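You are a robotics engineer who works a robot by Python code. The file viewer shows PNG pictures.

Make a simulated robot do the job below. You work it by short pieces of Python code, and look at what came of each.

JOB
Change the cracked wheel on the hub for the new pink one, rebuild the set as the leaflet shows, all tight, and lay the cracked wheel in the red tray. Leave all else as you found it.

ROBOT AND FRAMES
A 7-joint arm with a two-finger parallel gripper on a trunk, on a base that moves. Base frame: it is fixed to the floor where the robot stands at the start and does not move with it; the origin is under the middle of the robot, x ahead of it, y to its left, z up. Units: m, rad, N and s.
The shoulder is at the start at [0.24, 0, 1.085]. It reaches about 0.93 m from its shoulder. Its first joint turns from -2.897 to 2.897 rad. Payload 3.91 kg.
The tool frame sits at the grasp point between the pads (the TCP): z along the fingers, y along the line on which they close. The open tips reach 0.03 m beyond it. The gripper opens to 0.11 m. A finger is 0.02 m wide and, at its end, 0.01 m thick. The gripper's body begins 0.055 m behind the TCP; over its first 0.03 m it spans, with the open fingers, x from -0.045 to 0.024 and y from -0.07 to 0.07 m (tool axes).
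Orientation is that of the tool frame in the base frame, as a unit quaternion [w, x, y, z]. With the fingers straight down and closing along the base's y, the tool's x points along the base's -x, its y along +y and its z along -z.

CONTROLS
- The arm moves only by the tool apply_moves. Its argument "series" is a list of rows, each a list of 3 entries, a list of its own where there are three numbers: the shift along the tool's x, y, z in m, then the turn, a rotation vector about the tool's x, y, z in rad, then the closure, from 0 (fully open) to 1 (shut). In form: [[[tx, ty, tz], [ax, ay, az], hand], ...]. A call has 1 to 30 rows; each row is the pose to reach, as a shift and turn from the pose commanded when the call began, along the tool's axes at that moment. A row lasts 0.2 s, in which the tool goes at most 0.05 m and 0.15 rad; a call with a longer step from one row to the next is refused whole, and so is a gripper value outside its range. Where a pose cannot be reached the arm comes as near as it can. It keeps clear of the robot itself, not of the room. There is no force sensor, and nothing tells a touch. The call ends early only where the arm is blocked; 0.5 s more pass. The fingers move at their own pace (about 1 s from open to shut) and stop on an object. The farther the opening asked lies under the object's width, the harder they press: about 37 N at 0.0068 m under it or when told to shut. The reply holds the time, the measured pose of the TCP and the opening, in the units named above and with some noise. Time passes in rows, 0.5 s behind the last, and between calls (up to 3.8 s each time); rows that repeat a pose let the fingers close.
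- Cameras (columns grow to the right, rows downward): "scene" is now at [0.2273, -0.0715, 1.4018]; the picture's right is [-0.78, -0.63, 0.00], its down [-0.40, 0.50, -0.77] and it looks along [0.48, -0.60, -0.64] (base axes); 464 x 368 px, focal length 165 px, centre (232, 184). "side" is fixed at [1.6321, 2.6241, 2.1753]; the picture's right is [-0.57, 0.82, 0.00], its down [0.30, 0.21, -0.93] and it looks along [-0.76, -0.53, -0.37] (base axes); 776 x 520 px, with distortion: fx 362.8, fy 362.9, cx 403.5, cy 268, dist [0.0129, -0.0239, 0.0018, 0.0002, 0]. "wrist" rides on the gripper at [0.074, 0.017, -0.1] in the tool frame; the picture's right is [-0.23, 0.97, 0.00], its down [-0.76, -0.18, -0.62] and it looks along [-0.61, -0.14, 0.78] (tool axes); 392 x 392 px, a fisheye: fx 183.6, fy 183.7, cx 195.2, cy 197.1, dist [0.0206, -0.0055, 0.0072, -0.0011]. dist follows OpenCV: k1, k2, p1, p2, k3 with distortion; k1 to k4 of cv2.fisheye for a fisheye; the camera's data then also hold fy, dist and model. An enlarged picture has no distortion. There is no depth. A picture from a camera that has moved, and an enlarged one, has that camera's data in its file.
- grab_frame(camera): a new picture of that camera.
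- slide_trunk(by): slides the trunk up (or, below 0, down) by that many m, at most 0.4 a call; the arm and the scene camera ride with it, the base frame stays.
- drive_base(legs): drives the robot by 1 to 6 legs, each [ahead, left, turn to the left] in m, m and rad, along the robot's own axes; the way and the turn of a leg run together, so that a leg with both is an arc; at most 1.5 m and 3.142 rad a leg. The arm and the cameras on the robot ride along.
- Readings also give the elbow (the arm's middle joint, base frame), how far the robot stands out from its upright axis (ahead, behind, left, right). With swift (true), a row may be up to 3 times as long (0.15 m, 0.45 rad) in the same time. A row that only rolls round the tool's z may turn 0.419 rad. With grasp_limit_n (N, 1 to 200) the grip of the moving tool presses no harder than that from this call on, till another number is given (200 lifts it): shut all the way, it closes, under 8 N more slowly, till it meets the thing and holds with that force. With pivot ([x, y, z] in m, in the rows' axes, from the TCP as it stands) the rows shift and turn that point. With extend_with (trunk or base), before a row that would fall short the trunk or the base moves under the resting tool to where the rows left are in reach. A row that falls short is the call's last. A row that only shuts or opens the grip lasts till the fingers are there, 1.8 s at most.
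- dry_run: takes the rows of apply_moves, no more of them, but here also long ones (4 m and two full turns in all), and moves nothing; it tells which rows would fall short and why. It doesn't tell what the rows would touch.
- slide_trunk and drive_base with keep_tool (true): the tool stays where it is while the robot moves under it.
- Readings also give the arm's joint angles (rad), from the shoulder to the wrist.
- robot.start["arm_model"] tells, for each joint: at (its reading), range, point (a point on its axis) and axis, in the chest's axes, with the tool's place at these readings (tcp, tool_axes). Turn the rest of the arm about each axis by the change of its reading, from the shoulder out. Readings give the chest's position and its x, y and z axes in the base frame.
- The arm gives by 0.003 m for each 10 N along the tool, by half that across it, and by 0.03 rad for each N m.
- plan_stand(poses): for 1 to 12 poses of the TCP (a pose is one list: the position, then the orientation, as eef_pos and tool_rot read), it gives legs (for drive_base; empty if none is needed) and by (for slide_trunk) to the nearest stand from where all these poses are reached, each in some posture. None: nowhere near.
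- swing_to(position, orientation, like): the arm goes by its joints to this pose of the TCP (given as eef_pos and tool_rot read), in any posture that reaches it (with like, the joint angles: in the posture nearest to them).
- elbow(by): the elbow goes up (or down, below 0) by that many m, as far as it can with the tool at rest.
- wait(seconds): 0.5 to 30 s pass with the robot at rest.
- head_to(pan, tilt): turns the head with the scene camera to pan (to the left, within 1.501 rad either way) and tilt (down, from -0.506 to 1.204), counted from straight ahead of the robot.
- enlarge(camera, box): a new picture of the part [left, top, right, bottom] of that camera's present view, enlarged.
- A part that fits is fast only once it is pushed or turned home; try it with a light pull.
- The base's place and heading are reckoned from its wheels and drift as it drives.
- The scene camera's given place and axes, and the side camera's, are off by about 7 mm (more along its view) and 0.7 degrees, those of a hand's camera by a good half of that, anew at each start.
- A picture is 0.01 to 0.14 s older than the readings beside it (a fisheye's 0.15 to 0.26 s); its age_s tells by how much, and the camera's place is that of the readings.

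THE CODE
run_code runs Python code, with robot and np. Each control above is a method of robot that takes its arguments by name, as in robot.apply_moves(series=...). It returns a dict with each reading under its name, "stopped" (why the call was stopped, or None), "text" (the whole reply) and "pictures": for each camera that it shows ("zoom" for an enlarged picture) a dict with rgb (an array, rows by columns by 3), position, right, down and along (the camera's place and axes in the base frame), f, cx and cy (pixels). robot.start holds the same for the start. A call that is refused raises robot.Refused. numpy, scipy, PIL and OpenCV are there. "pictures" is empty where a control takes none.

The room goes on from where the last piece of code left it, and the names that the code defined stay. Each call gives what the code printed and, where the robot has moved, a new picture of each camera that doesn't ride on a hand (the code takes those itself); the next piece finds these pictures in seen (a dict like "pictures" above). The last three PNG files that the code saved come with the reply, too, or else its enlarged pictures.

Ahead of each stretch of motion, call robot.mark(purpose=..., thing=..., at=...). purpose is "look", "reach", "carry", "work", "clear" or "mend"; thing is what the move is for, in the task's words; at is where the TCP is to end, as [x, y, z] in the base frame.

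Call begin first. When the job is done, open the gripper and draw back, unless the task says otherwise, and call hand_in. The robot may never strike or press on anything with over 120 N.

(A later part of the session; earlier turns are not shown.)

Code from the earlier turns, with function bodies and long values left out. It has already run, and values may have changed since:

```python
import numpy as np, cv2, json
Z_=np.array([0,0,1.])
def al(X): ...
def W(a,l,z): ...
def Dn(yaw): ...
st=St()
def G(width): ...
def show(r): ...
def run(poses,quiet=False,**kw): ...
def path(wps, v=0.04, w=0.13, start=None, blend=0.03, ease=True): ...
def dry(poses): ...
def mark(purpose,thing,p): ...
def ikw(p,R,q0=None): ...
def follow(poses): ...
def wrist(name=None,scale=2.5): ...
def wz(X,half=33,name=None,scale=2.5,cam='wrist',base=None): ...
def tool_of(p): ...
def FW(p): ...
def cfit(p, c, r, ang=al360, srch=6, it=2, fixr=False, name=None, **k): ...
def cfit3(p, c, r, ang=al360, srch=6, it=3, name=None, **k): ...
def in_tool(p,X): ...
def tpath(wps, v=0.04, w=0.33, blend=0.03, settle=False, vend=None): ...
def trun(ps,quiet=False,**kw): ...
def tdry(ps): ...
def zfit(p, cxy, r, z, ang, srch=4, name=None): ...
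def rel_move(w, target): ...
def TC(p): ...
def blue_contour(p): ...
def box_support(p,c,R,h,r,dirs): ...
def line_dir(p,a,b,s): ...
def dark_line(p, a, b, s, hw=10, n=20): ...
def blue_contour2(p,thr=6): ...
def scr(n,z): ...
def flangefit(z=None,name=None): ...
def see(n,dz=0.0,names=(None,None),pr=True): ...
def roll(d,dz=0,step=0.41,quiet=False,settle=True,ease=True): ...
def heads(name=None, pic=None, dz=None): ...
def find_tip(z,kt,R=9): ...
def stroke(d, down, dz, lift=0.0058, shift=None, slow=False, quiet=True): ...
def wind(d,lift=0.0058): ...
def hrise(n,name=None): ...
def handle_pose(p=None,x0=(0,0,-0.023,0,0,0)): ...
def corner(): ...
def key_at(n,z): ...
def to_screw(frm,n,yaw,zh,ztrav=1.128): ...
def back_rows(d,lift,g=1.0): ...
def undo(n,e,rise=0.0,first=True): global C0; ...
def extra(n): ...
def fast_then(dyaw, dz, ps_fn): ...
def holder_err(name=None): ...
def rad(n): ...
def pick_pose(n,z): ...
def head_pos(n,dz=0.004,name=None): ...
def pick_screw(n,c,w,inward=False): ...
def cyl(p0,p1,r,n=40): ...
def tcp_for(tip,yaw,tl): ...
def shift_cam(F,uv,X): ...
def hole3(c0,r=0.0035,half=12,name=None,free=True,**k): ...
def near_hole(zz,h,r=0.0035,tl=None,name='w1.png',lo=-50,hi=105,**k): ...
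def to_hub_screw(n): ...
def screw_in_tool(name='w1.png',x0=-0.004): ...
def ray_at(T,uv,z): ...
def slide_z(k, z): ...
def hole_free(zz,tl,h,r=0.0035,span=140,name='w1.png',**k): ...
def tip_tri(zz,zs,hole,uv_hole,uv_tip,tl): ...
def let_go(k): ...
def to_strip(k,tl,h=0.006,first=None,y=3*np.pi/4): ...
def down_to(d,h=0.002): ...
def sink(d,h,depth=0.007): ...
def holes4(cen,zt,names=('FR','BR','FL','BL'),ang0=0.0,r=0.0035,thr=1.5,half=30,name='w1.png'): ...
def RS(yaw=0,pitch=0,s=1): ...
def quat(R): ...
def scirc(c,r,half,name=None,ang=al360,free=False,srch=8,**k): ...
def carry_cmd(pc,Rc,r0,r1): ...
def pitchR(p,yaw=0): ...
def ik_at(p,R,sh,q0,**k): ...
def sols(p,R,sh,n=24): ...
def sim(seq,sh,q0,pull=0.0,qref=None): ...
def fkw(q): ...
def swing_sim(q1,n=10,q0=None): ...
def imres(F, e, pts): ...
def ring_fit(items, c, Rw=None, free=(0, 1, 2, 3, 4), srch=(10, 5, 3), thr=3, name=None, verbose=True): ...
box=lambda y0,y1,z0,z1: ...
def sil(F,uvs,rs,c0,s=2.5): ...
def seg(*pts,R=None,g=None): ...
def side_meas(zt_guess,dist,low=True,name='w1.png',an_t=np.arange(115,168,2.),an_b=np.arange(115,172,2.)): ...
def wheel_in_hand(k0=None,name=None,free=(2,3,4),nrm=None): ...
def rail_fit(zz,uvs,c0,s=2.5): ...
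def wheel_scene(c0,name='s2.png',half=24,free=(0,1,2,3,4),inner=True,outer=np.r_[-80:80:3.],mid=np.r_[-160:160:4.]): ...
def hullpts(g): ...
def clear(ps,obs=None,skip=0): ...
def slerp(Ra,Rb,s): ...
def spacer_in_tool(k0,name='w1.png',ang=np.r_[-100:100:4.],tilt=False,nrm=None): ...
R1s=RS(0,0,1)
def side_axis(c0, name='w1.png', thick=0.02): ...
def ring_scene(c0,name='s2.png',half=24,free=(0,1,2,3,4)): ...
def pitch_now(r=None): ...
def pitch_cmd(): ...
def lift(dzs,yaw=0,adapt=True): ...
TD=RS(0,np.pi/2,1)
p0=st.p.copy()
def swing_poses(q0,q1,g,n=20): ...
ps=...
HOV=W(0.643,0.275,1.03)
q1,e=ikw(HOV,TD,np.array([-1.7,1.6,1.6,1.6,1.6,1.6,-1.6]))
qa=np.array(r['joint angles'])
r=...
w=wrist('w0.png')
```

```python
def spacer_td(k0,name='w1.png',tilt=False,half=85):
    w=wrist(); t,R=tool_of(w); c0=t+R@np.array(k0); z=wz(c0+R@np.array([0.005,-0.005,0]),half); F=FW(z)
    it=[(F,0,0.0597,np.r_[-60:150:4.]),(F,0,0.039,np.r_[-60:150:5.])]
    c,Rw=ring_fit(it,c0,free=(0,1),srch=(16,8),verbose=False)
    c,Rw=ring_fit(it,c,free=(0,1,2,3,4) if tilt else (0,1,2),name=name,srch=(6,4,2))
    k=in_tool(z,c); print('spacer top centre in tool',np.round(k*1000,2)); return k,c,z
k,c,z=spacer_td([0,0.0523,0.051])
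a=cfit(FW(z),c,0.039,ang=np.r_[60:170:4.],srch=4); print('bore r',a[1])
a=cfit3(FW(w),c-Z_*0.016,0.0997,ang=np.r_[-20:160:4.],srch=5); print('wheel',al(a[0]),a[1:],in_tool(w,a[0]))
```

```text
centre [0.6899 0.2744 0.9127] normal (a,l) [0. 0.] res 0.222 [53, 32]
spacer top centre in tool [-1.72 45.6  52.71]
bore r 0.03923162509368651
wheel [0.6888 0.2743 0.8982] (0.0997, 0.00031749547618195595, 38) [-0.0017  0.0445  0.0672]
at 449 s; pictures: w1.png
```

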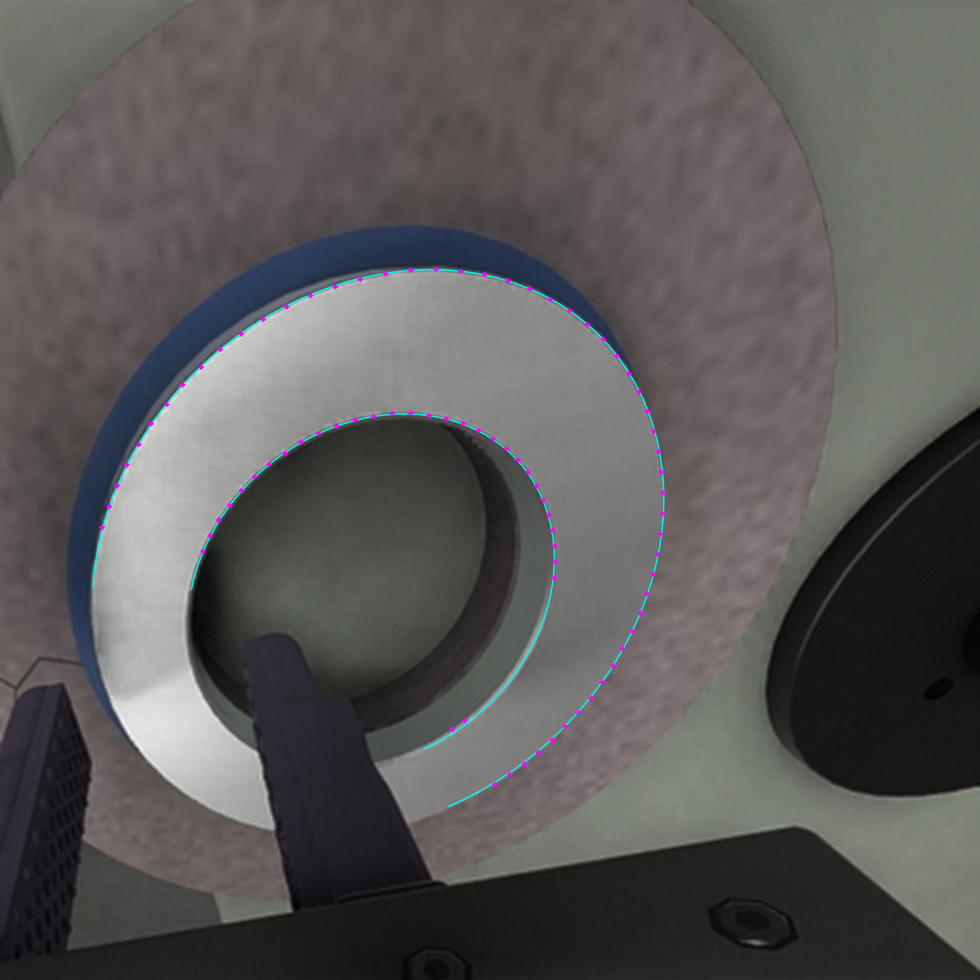

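```python
p0=st.p.copy(); y=st.yaw; g=p0+W(-0.0031,-0.0017,-0.0347)
r=trun([(p0+W(-0.002,-0.001,-0.007),y,st.g),(g+Z_*0.016,y,st.g),(g+Z_*0.006,y,st.g),(g+Z_*0.001,y,G(0.031)),(g,y,G(0.030)),(g,y,1.0)],grasp_limit_n=200)
k0,c,z=spacer_td([0,0.0484,0.017],name=None,half=95)
mark('carry','spacer ring',W(0.72,0.038,0.953))
r=trun([(g+Z_*0.003,y,1.0),(g+Z_*0.009,y,1.0),(g+Z_*0.016,y,1.0),(g+Z_*0.02,y,1.0)])
k,c,z=spacer_td(k0,tilt=True,half=95); SK=k
zs=wz(W(0.695,0.275,0.93),22,'s2.png',2,cam='scene')
```

```text
t 450.8 stop None | alz [0.6396 0.2742 0.9307] yaw -1.568 err mm [-0.3  0.9  0.4] rot [-0.002  0.001  0.003] w 0.0223 
   q [-1.405, 1.562, 1.597, 1.272, 1.571, 1.546, -1.449] elb [0.29 0.19 1.14] trunk [-0.663, 0.019]
centre [0.6898 0.2724 0.9141] normal (a,l) [0. 0.] res 0.156 [48, 28]
spacer top centre in tool [-0.34 48.75 16.6 ]
t 452.1 stop None | alz [0.6402 0.2726 0.9501] yaw -1.569 err mm [ 0.3 -0.7 -0.2] rot [-0.     0.     0.002] w 0.0222 
   q [-1.403, 1.59, 1.578, 1.272, 1.55, 1.571, -1.447] elb [0.29 0.2  1.16] trunk [-0.663, 0.019]
centre [0.6898 0.2729 0.9355] normal (a,l) [0.0029 0.0128] res 0.174 [46, 32]
spacer top centre in tool [-0.42 48.9  16.51]
at 452 s; pictures: scene, side, w1.png, s2.png
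```

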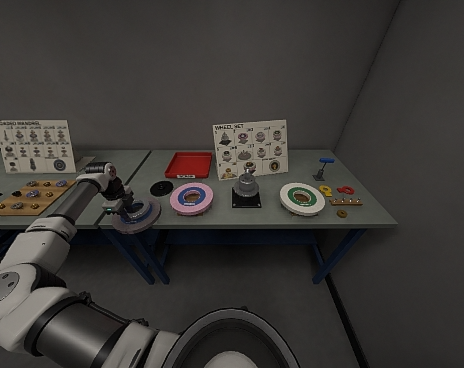

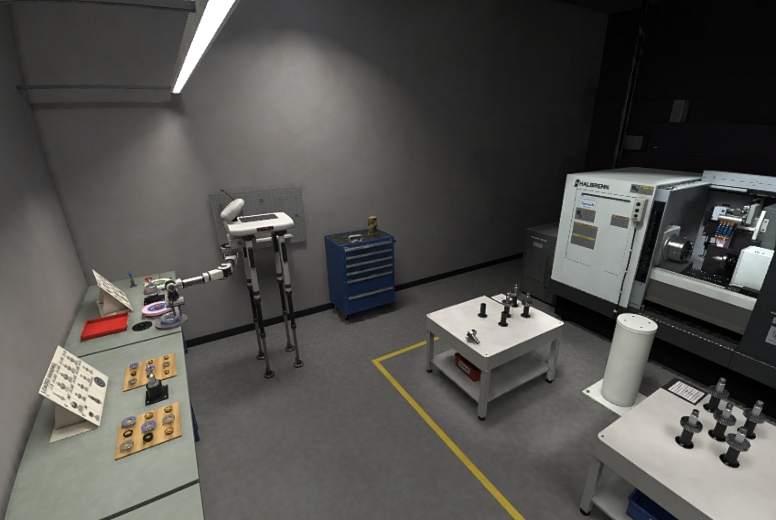

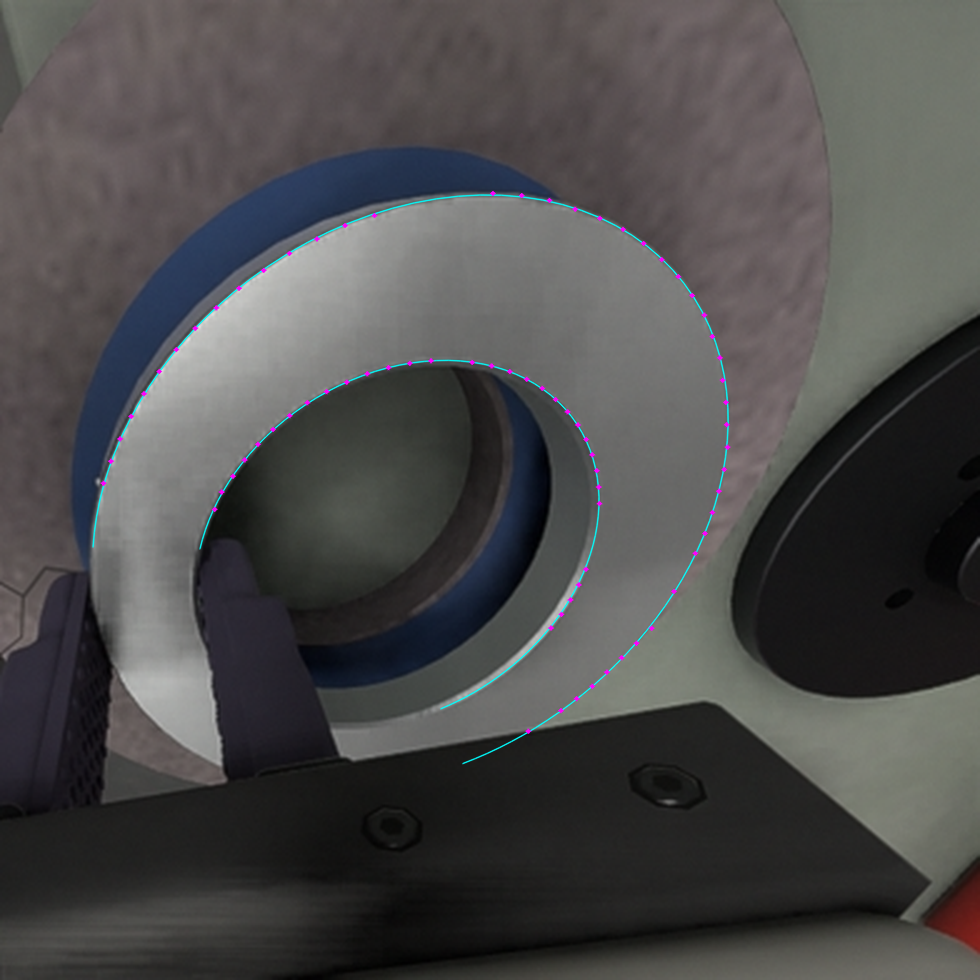

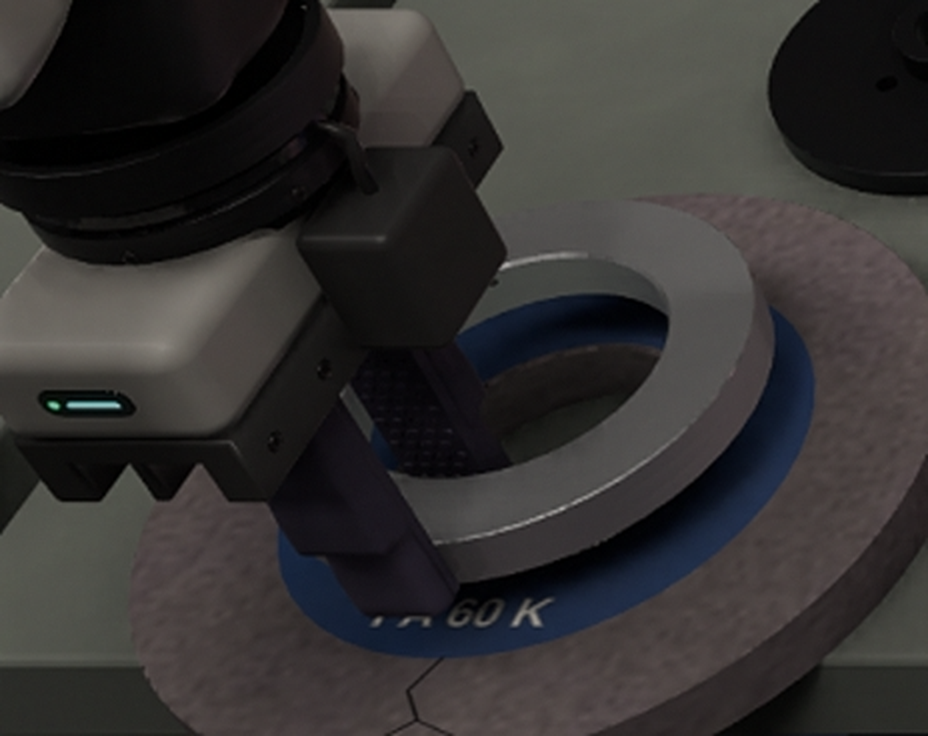

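```python
y=st.yaw; p0=st.p.copy(); hv=W(0.7192,0.0369,0.961)
r=trun(tpath([(p0+W(0.01,-0.03,0.035),y,1.0,0.03),(hv+W(-0.005,0.02,0.03),y,1.0),(hv+Z_*0.012,y,1.0,0.02),(hv,y,1.0,0.008)],blend=0.02,settle=True))
def pink_td(c0,name='w2.png'):
    w=wrist(); t,R=tool_of(w); z=wz(c0+R@np.array([0.02,-0.015,0]),125); F=FW(z)
    it=[(F,0,0.066,np.r_[60:150:3.]),(F,0,0.0997,np.r_[-10:165:3.])]
    c,Rw=ring_fit(it,c0,free=(0,1),srch=(14,8),verbose=False)
    c,Rw=ring_fit(it,c,free=(0,1,2),name=name,srch=(5,3,2)); k=in_tool(z,c); print('pink top centre in tool',np.round(k*1000,2)); return k,c
k,c,z=spacer_td(SK,name=None,half=95)
t,R=tool_of(z); kp,cp=pink_td(t+R@(SK+[0,0,0.023]))
print(kp-k)
```

```text
t 454.9 stop None | alz [0.7194 0.0367 0.9596] yaw -1.569 err mm [ 0.2 -0.2 -1.4] rot [-0.002  0.001  0.002] w 0.0222 
   q [-1.134, 1.63, 1.574, 1.552, 1.51, 1.567, -1.997] elb [0.38 0.15 1.16] trunk [-0.663, 0.019]
centre [0.7686 0.0376 0.944 ] normal (a,l) [0. 0.] res 0.217 [51, 32]
spacer top centre in tool [-0.4  48.8  16.69]
centre [0.7684 0.0397 0.9218] normal (a,l) [0. 0.] res 0.194 [30, 59]
pink top centre in tool [ 1.74 48.68 38.9 ]
[ 0.0021 -0.0001  0.0222]
at 455 s; pictures: scene, side, w2.png
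```

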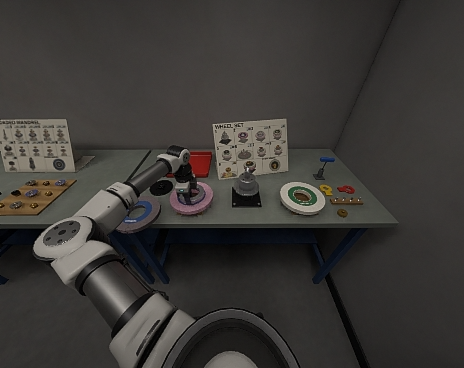

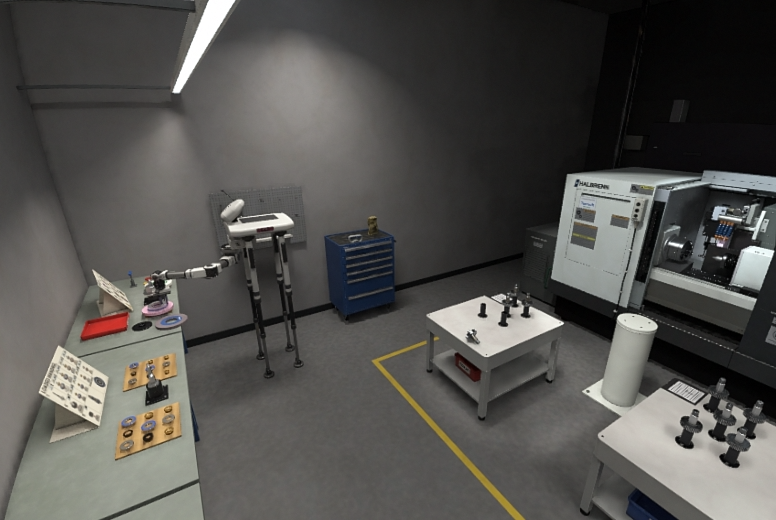

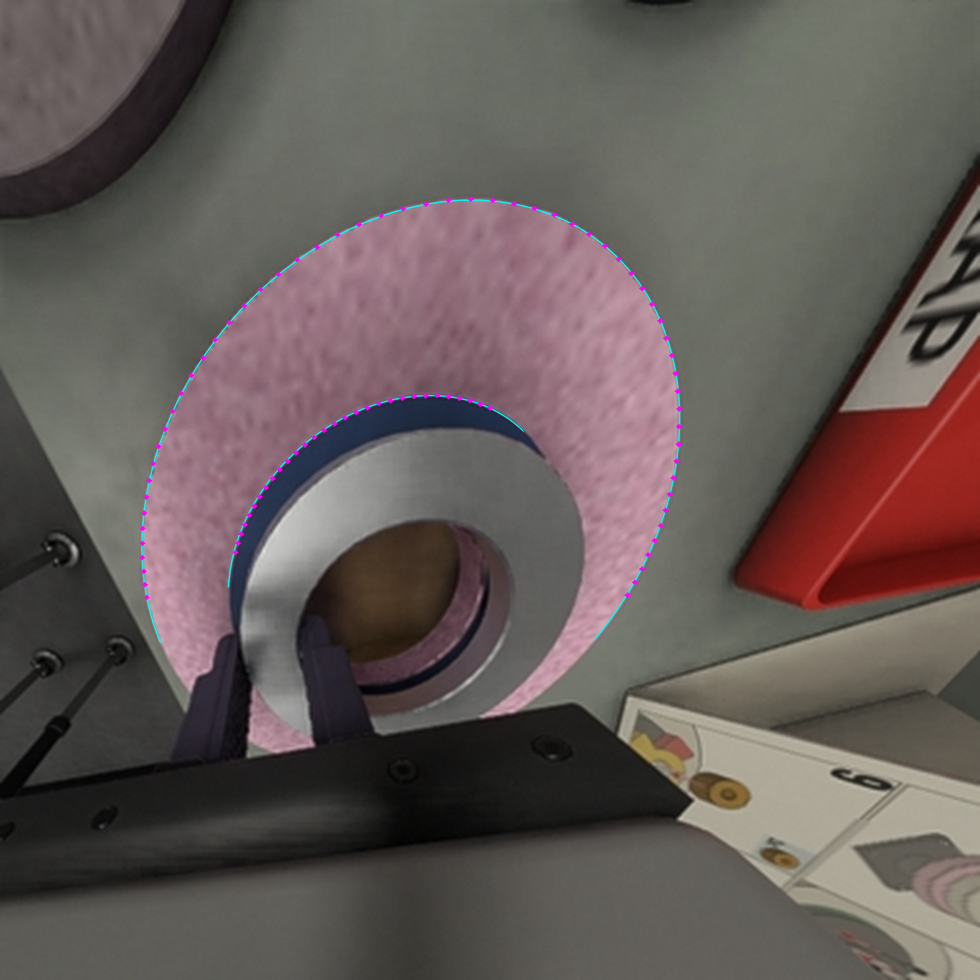

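```python
p0=st.p.copy(); g=p0+W(-0.0001,0.0021,-0.005)
r=trun([(p0+W(0,0.0014,-0.0025),y,1.0),(g,y,1.0),(g,y,1.0)])
k,c,z=spacer_td(SK,name=None,half=95)
t,R=tool_of(z); kp,cp=pink_td(t+R@(SK+[0,0,0.017]),name=None); d=kp-k; print(d)
```

```text
t 455.6 stop None | alz [0.7187 0.0395 0.9557] yaw -1.569 err mm [-0.4  0.5 -0.3] rot [-0.002  0.001  0.002] w 0.0222 
   q [-1.134, 1.623, 1.581, 1.55, 1.517, 1.562, -1.995] elb [0.38 0.15 1.16] trunk [-0.659, 0.024]
centre [0.7693 0.0393 0.9392] normal (a,l) [0. 0.] res 0.2 [50, 30]
spacer top centre in tool [-0.38 48.79 16.69]
centre [0.7687 0.0399 0.9221] normal (a,l) [0. 0.] res 0.177 [30, 59]
pink top centre in tool [ 0.3  48.21 33.79]
[ 0.0007 -0.0006  0.0171]
at 456 s; pictures: scene, side, 994_zoom.png, 997_zoom.png
```

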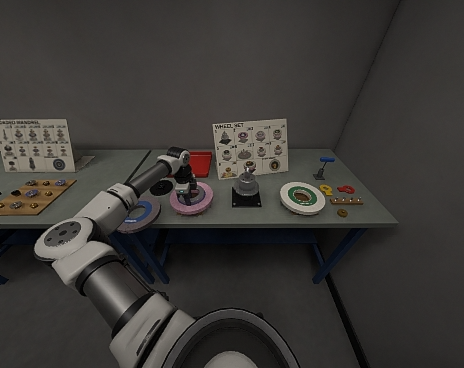

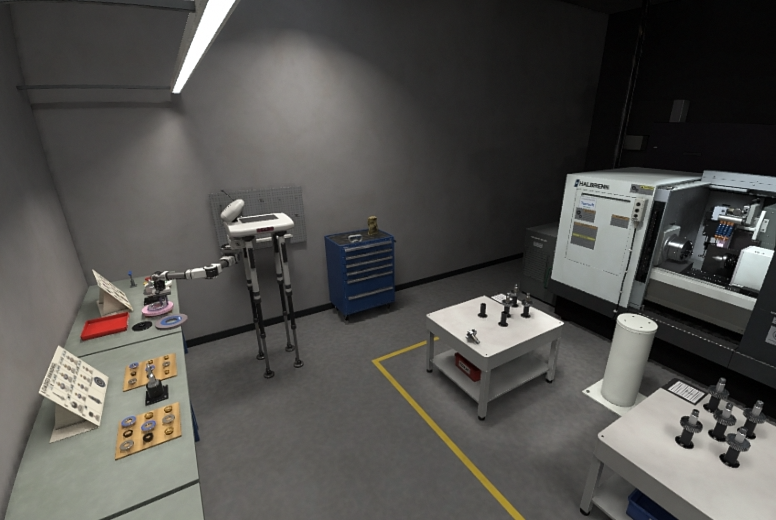

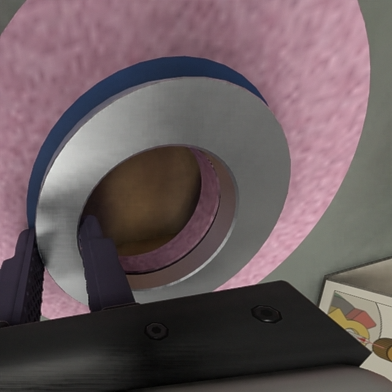

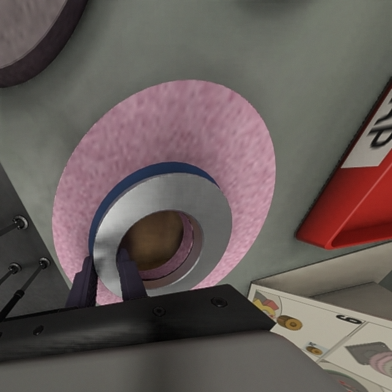

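```python
p0=st.p.copy(); g=p0+W(-0.0005,0.0006,-0.0016)
r=trun([(p0+W(-0.0005,0.0006,-0.0003),y,1.0),(g,y,1.0)])
k,c,z=spacer_td(SK,name=None,half=95)
t,R=tool_of(z); kp,cp=pink_td(t+R@(SK+[0,0,0.016]),name=None); d=kp-k; print(d)
if np.hypot(d[0],d[1])<0.0009:
    mark('clear','spacer ring',g+Z_*0.07)
    r=trun([(g,y,G(0.034))])
    k,c,z=spacer_td(SK,name='w1.png',half=95)
    t,R=tool_of(z); kp,cp=pink_td(t+R@(SK+[0,0,0.016])); d=kp-k; print(d)
```

```text
t 456.3 stop None | alz [0.7182 0.0404 0.954 ] yaw -1.569 err mm [-0.4  0.8 -0.4] rot [-0.002  0.001  0.002] w 0.0222 
   q [-1.136, 1.621, 1.583, 1.55, 1.517, 1.56, -1.991] elb [0.38 0.15 1.16] trunk [-0.659, 0.024]
centre [0.769  0.0393 0.939 ] normal (a,l) [0. 0.] res 0.175 [50, 30]
spacer top centre in tool [-0.36 48.76 16.64]
centre [0.7687 0.0396 0.9225] normal (a,l) [0. 0.] res 0.177 [30, 59]
pink top centre in tool [-0.01 48.39 33.07]
[ 0.0004 -0.0004  0.0164]
t 457.1 stop None | alz [0.7182 0.0405 0.9541] yaw -1.569 err mm [-0.4  0.9 -0.3] rot [-0.     0.     0.002] w 0.0342 
   q [-1.134, 1.621, 1.583, 1.548, 1.518, 1.56, -1.991] elb [0.38 0.15 1.16] trunk [-0.659, 0.024]
centre [0.7691 0.0392 0.9389] normal (a,l) [0. 0.] res 0.196 [50, 25]
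spacer top centre in tool [-0.5  48.75 16.82]
centre [0.7686 0.0385 0.9235] normal (a,l) [0. 0.] res 0.196 [30, 59]
pink top centre in tool [-1.21 48.28 32.22]
[-0.0007 -0.0005  0.0154]
at 457 s; pictures: scene, side, w1.png, w2.png
```

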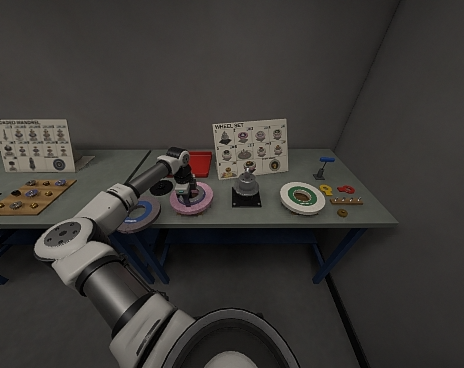

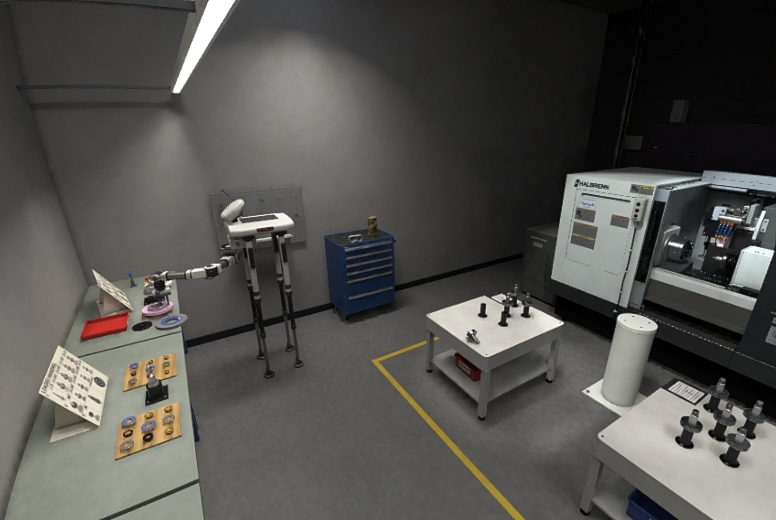

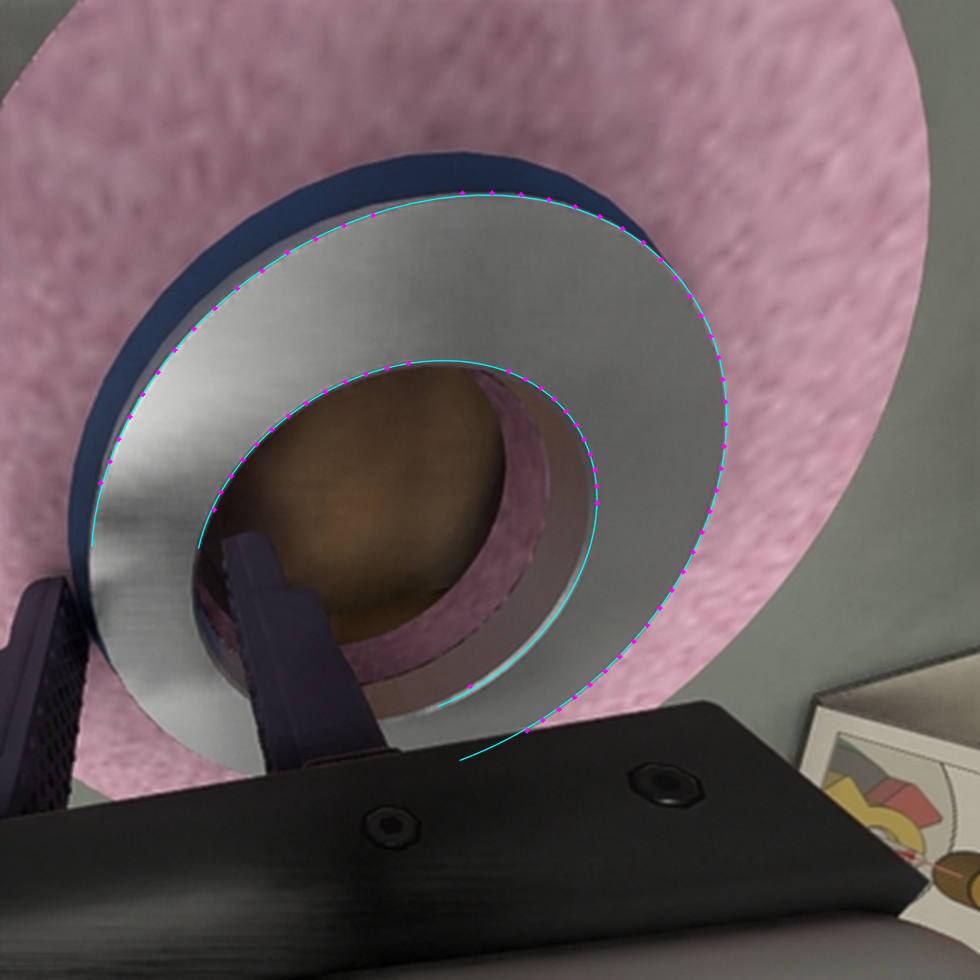

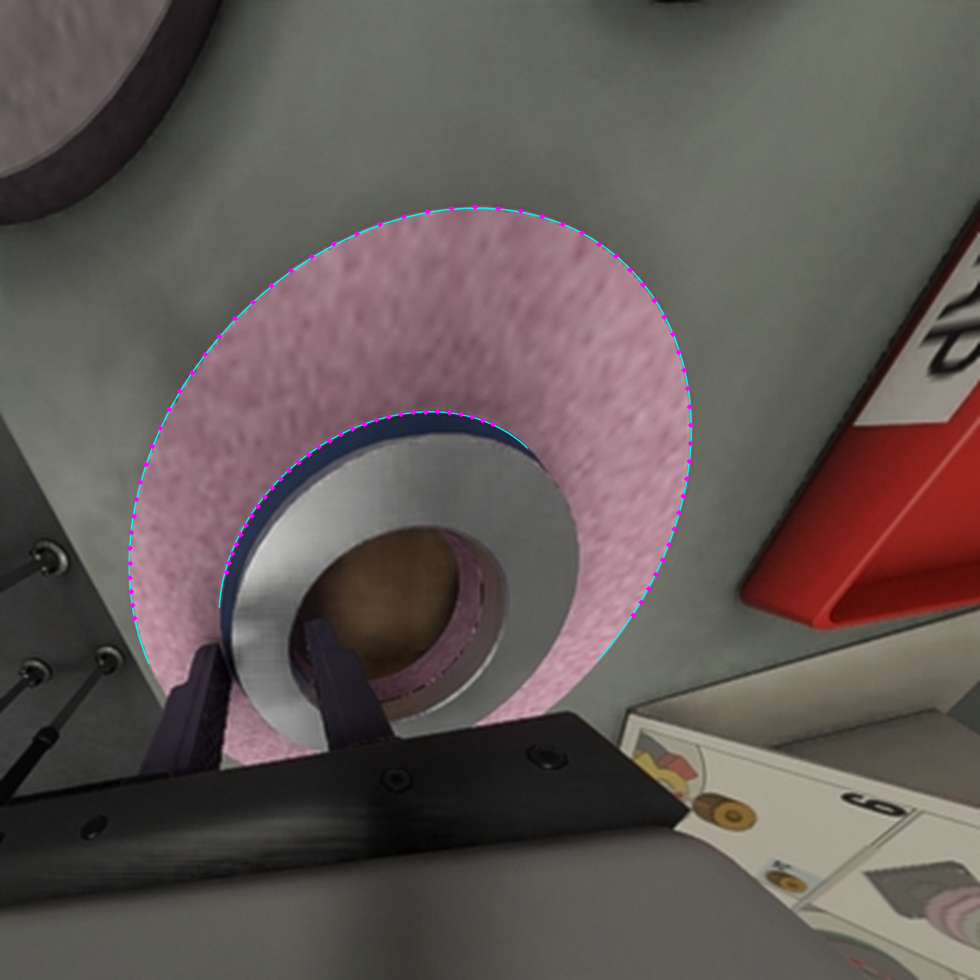

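```python
OBS={'cracked':(0.695,0.275,0.1,0.877,0.898),'spacer':(0.773,0.039,0.06,0.92,0.939),'pink':(0.773,0.039,0.1,0.90,0.922),'core':(0.80,-0.2222,0.06,0.9,1.007),'stud':(0.80,-0.2222,0.0125,1.0,1.061)}
p0=st.p.copy(); y=st.yaw
tp=tpath([(p0+Z_*0.03,y,st.g,0.025),(p0+W(-0.04,0,0.09),y,G(0.03))]); tdry(tp)
qa=follow([(p,Dn(yy),g) for p,yy,g in tp])[-1,:7]; print(np.round(qa,2))
SW=W(0.615,0.038,0.99)
q1,e=ikw(SW,R1s,np.array([-1.9,1.3,2.05,2.3,0.9,-0.55,-0.5])); print(np.round(q1,2),e); swing_sim(q1,10,q0=qa); clear(swing_poses(qa,q1,G(0.03)))
sim([('sw',SW,R1s),('pre',W(0.62,0.038,0.913),R1s),('pink',W(0.678,0.038,0.913),R1s),('up',W(0.69,0.02,1.09),R1s),('hub',W(0.707,-0.222,1.09),R1s),('down',W(0.707,-0.222,0.966),R1s)],W(0.191,-0.154,1.14),q1)
```

```text
every row is in reach
[-1.23  1.74  1.45  1.67  1.39  1.67 -2.03]
[-1.93  1.46  2.05  2.39  0.8  -0.59 -0.43] 5.559413421155183e-07
[0.679 0.04  1.044] z-axis [-0.  0. -1.] amax 0.749 zmin 1.012 elb [0.34 0.17 1.21]
[0.681 0.023 1.011] z-axis [ 0.1  -0.15 -0.98] amax 0.748 zmin 0.974 elb [0.32 0.18 1.2 ]
[0.681 0.004 0.986] z-axis [ 0.21 -0.3  -0.93] amax 0.742 zmin 0.944 elb [0.3  0.19 1.18]
[ 0.68  -0.013  0.971] z-axis [ 0.33 -0.43 -0.84] amax 0.731 zmin 0.925 elb [0.27 0.2  1.17]
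[ 0.678 -0.028  0.963] z-axis [ 0.45 -0.52 -0.73] amax 0.723 zmin 0.915 elb [0.25 0.2  1.16]
[ 0.675 -0.036  0.963] z-axis [ 0.57 -0.57 -0.59] amax 0.720 zmin 0.915 elb [0.22 0.21 1.15]
[ 0.671 -0.037  0.968] z-axis [ 0.7  -0.57 -0.43] amax 0.715 zmin 0.922 elb [0.2  0.21 1.14]
[ 0.664 -0.029  0.976] z-axis [ 0.82 -0.5  -0.29] amax 0.706 zmin 0.922 elb [0.17 0.21 1.12]
[ 0.654 -0.013  0.984] z-axis [ 0.91 -0.38 -0.16] amax 0.693 zmin 0.922 elb [0.15 0.2  1.11]
[0.638 0.01  0.989] z-axis [ 0.98 -0.21 -0.06] amax 0.674 zmin 0.922 elb [0.12 0.2  1.1 ]
[0.615 0.038 0.99 ] z-axis [ 1. -0.  0.] amax 0.647 zmin 0.920 elb [0.1  0.19 1.09]
{'cracked': (0.118, 16), 'spacer': (0.025, 5), 'pink': (0.012, 7), 'core': (0.123, 10), 'stud': (0.173, 11), 'bench': (0.044, 9)}
sw        [-1.92  1.47  2.04  2.4   0.79 -0.59 -0.43] margin 0.17 err 0.000 |q6| 0.59 elb [0.1  0.19 1.09]
pre       [-1.96  1.25  2.16  2.26  1.03 -0.51 -0.45] margin 0.23 err 0.000 |q6| 0.51 elb [0.09 0.17 1.01]
pink      [-1.77  1.24  2.07  2.13  0.92 -0.55 -0.42] margin 0.43 err 0.000 |q6| 0.55 elb [0.15 0.18 1.01]
up        [-1.68  1.69  1.78  2.34  0.35 -0.69 -0.37] margin 0.22 err 0.000 |q6| 0.59 elb [0.19 0.21 1.18]
hub       [-0.97  1.64  1.76  2.41  0.12 -1.44 -0.18] margin 0.11 err 0.000 |q6| 0.79 elb [0.42 0.12 1.16]
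down      [-0.92  1.47  2.08  2.29  0.46 -1.46 -0.3 ] margin 0.17 err 0.000 |q6| 1.45 elb [0.43 0.11 1.09]
at 457 s; pictures: scene, side
```

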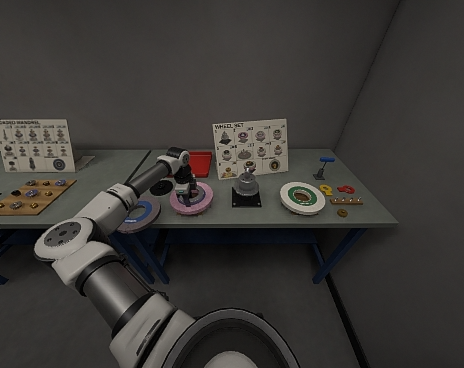

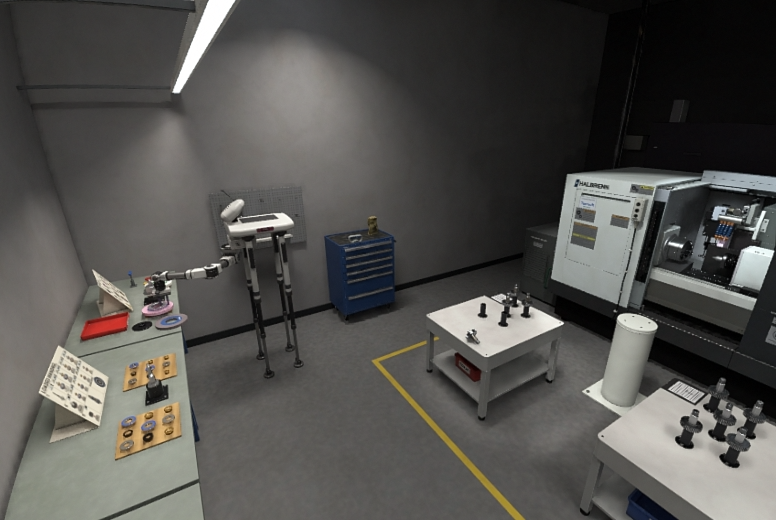

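```python
tp=tpath([(p0+Z_*0.03,y,st.g,0.025),(p0+W(-0.055,0,0.11),y,G(0.03))])
r=trun(tp); qa=np.array(r['joint angles'])
SW=W(0.61,0.038,1.02)
q1,e=ikw(SW,R1s,np.array([-1.9,1.4,2.0,2.3,0.8,-0.55,-0.5])); print(np.round(q1,2),e); clear(swing_poses(qa,q1,G(0.03)))
mark('reach','pink wheel',W(0.677,0.038,0.913))
r=robot.swing_to(position=[float(v) for v in SW],orientation=quat(R1s),like=[float(v) for v in q1]); st.last=r; st.p,st.R=SW.copy(),R1s.copy(); show(r); print(r['stopped'])
PRE3=W(0.622,0.038,0.9135)
ps=path([(W(0.608,0.038,0.925),R1s,G(0.03)),(PRE3,R1s,G(0.03))],v=0.035,blend=0.015); ps.append(ps[-1]); clear(ps); r=run(ps)
t,R=tool_of(wrist()); cc,zb=side_axis(t+R@np.array([0,0.01,0.15]))
zs=wz(W(0.75,0.039,0.92),26,'s2.png',2,cam='scene')
```

```text
t 458.8 stop None | alz [0.6647 0.0396 1.0645] yaw -1.569 err mm [ 1.1 -0.   0.1] rot [-0.002 -0.003  0.002] w 0.0303 
   q [-1.272, 1.768, 1.422, 1.705, 1.354, 1.686, -2.039] elb [0.33 0.17 1.22] trunk [-0.659, 0.024]
[-1.94  1.54  1.99  2.44  0.72 -0.6  -0.44] 5.073914373568494e-07
{'cracked': (0.144, 9), 'spacer': (0.052, 5), 'pink': (0.04, 7), 'core': (0.123, 10), 'stud': (0.17, 10), 'bench': (0.074, 8)}
t 462.4 stop None | alz [0.61   0.0388 1.0201] yaw -0.907 err mm [0.  0.8 0.1] rot [-0.003  0.004  0.002] w 0.0303 
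   q [-1.951, 1.52, 1.979, 2.442, 0.689, -0.585, -0.4] elb [0.09 0.19 1.11] trunk [-0.659, 0.024]
None
{'cracked': (0.102, 5), 'spacer': (0.059, 5), 'pink': (0.019, 5), 'core': (0.23, 6), 'stud': (0.284, 6), 'bench': (0.011, 5)}
t 464.1 stop None | alz [0.6214 0.0378 0.9129] yaw 0.985 err mm [-0.6 -0.2 -0.6] rot [-0.001 -0.001 -0.   ] w 0.0303 
   q [-1.977, 1.222, 2.147, 2.246, 1.011, -0.478, -0.412] elb [0.09 0.16 1.  ] trunk [-0.659, 0.024]
centre [0.774  0.0384 0.925 ] normal (a,l) [0. 0.] res 0.16 [24, 2]
in tool [0.     0.0108 0.15  ]
at 464 s; pictures: scene, side, w1.png, s2.png
```

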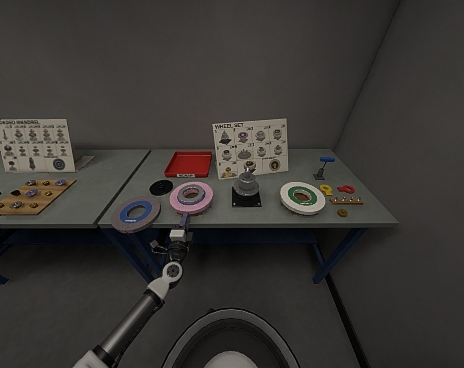

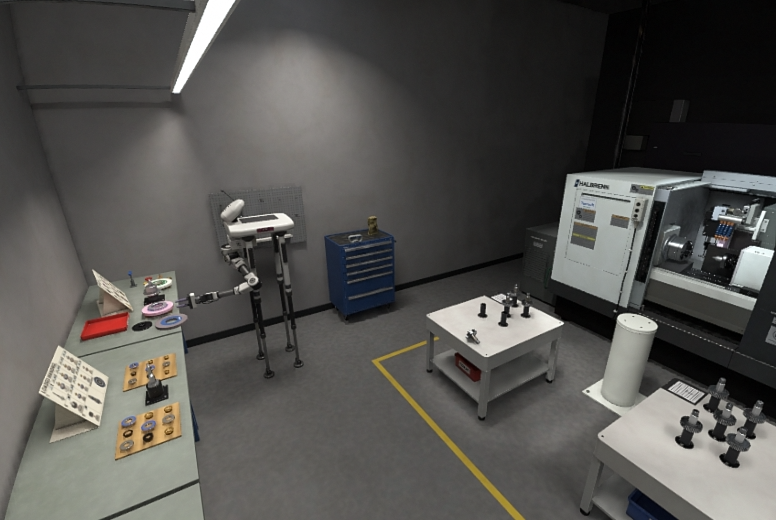

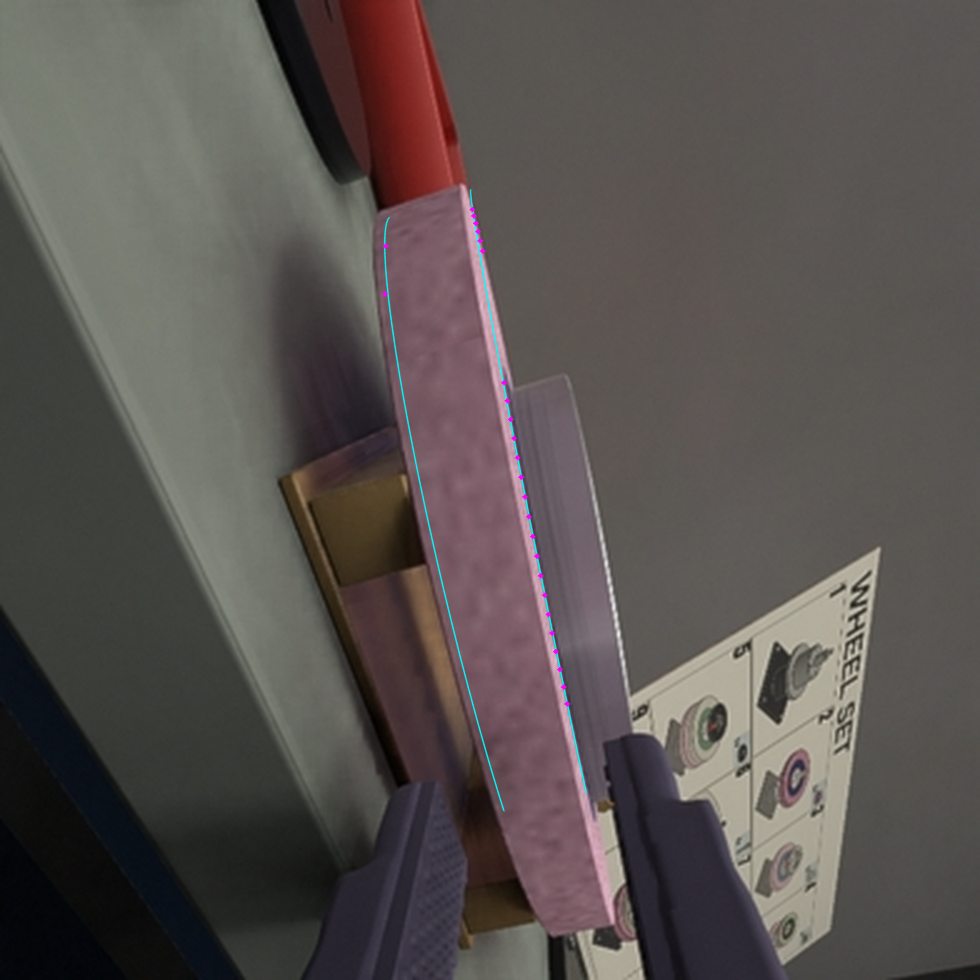

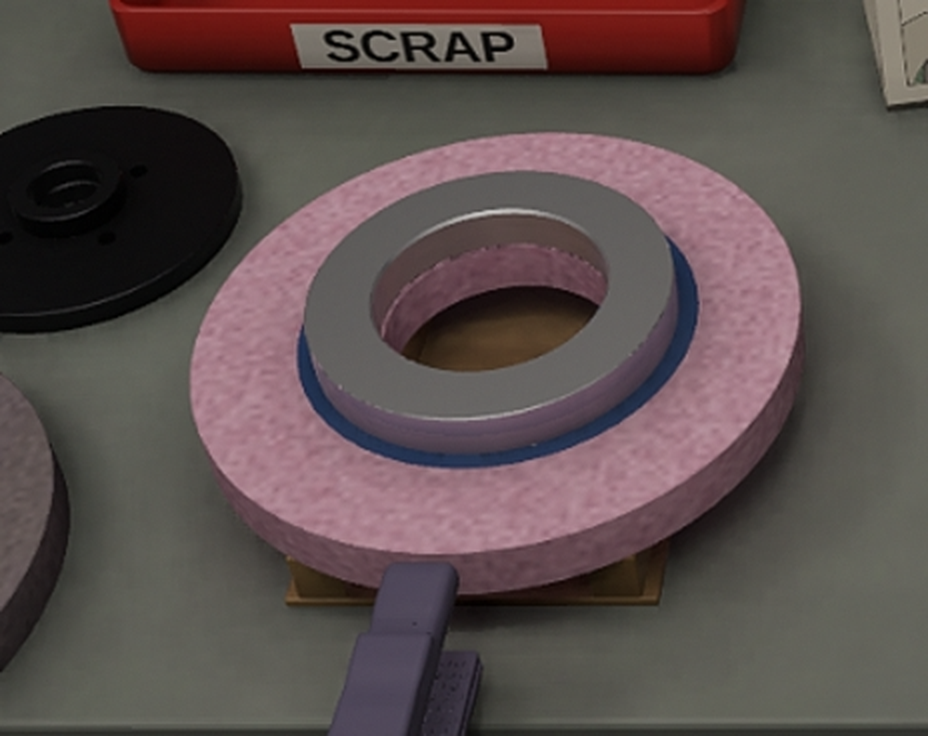

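```python
Fb=FW(zb)
ax,res=sil(Fb,[(420,198),(583,930),(540,382)],[0.1,0.1,0.06],W(0.773,0.039,0.92)); print(ax,res)
cc,_=ring_fit([(Fb,-0.00045,0.1,np.arange(125,176,2.)),(Fb,-0.01955,0.1,np.arange(112,176,2.))],W(*ax,0.9228),free=(2,),srch=(3,2),name='w1.png'); k=in_tool(zb,cc); print(k)
G3=st.p+W(k[2]-0.0958,k[0],k[1]-0.0097); print(al(G3))
```

```text
[0.7732 0.0397] [-0.0002  0.      0.0002]
centre [0.7732 0.0397 0.9233] normal (a,l) [0. 0.] res 0.17 [26, 32]
[0.0013 0.0091 0.1491]
[0.6753 0.0393 0.9129]
at 464 s; pictures: w1.png
```

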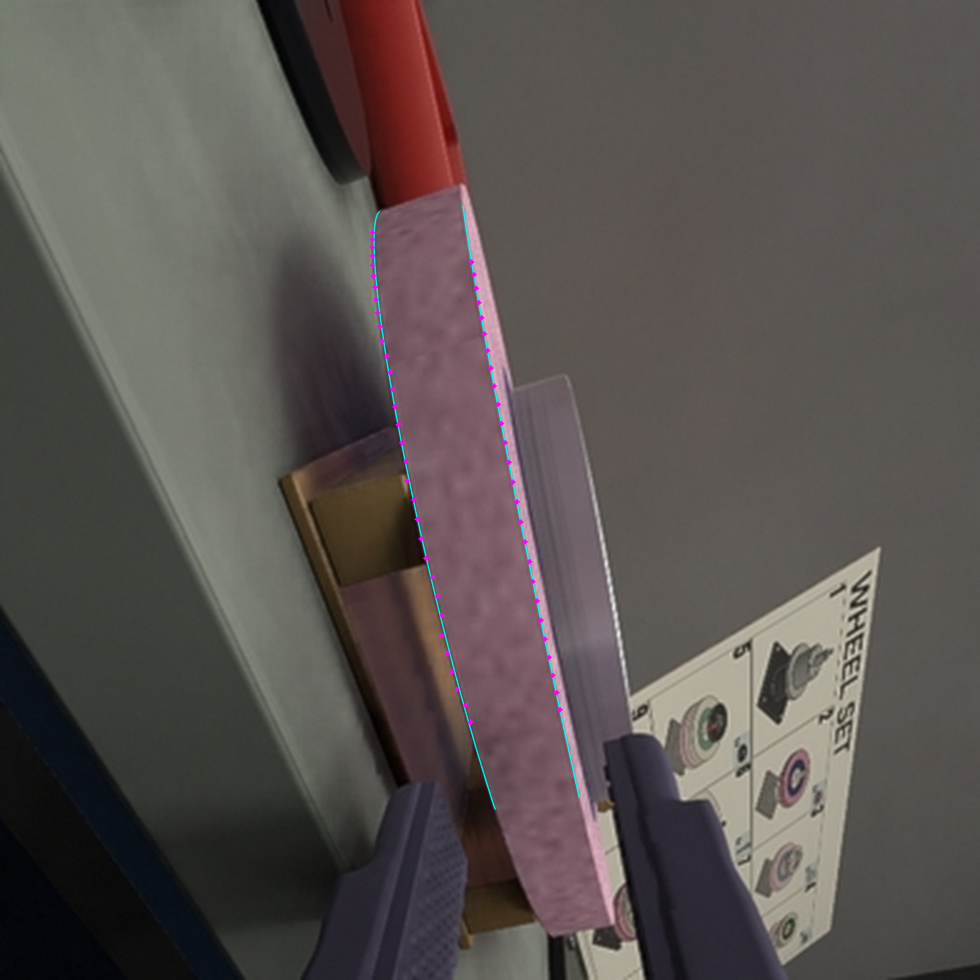

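```python
p0=st.p.copy()
r=run([(p0+W(0.01,0.001,-0.0003),R1s,st.g),(G3+W(-0.026,0,0),R1s,st.g),(G3+W(-0.01,0,0),R1s,st.g),(G3+W(-0.002,0,0),R1s,G(0.026)),(G3,R1s,G(0.025)),(G3,R1s,G(0.025))])
zs=wz(W(0.72,0.039,0.925),7,'s2.png',2,cam='scene')
w=wrist(); t,R=tool_of(w); zz=wz(t+R@np.array([0.005,0.015,0.033]),14,'w1.png')
sd=robot.grab_frame(camera='side')['pictures']['side']; z3=wz(W(0.72,0.039,0.925),5,'s3.png',1.5,cam='side',base=sd)
```

```text
t 465.5 stop None | alz [0.6755 0.0388 0.9139] yaw 0.985 err mm [ 0.2 -0.5  1. ] rot [-0.001 -0.001 -0.   ] w 0.0252 
   q [-1.805, 1.21, 2.063, 2.129, 0.922, -0.511, -0.394] elb [0.15 0.17 1.  ] trunk [-0.659, 0.024]
at 466 s; pictures: scene, side, s2.png, w1.png, s3.png
```

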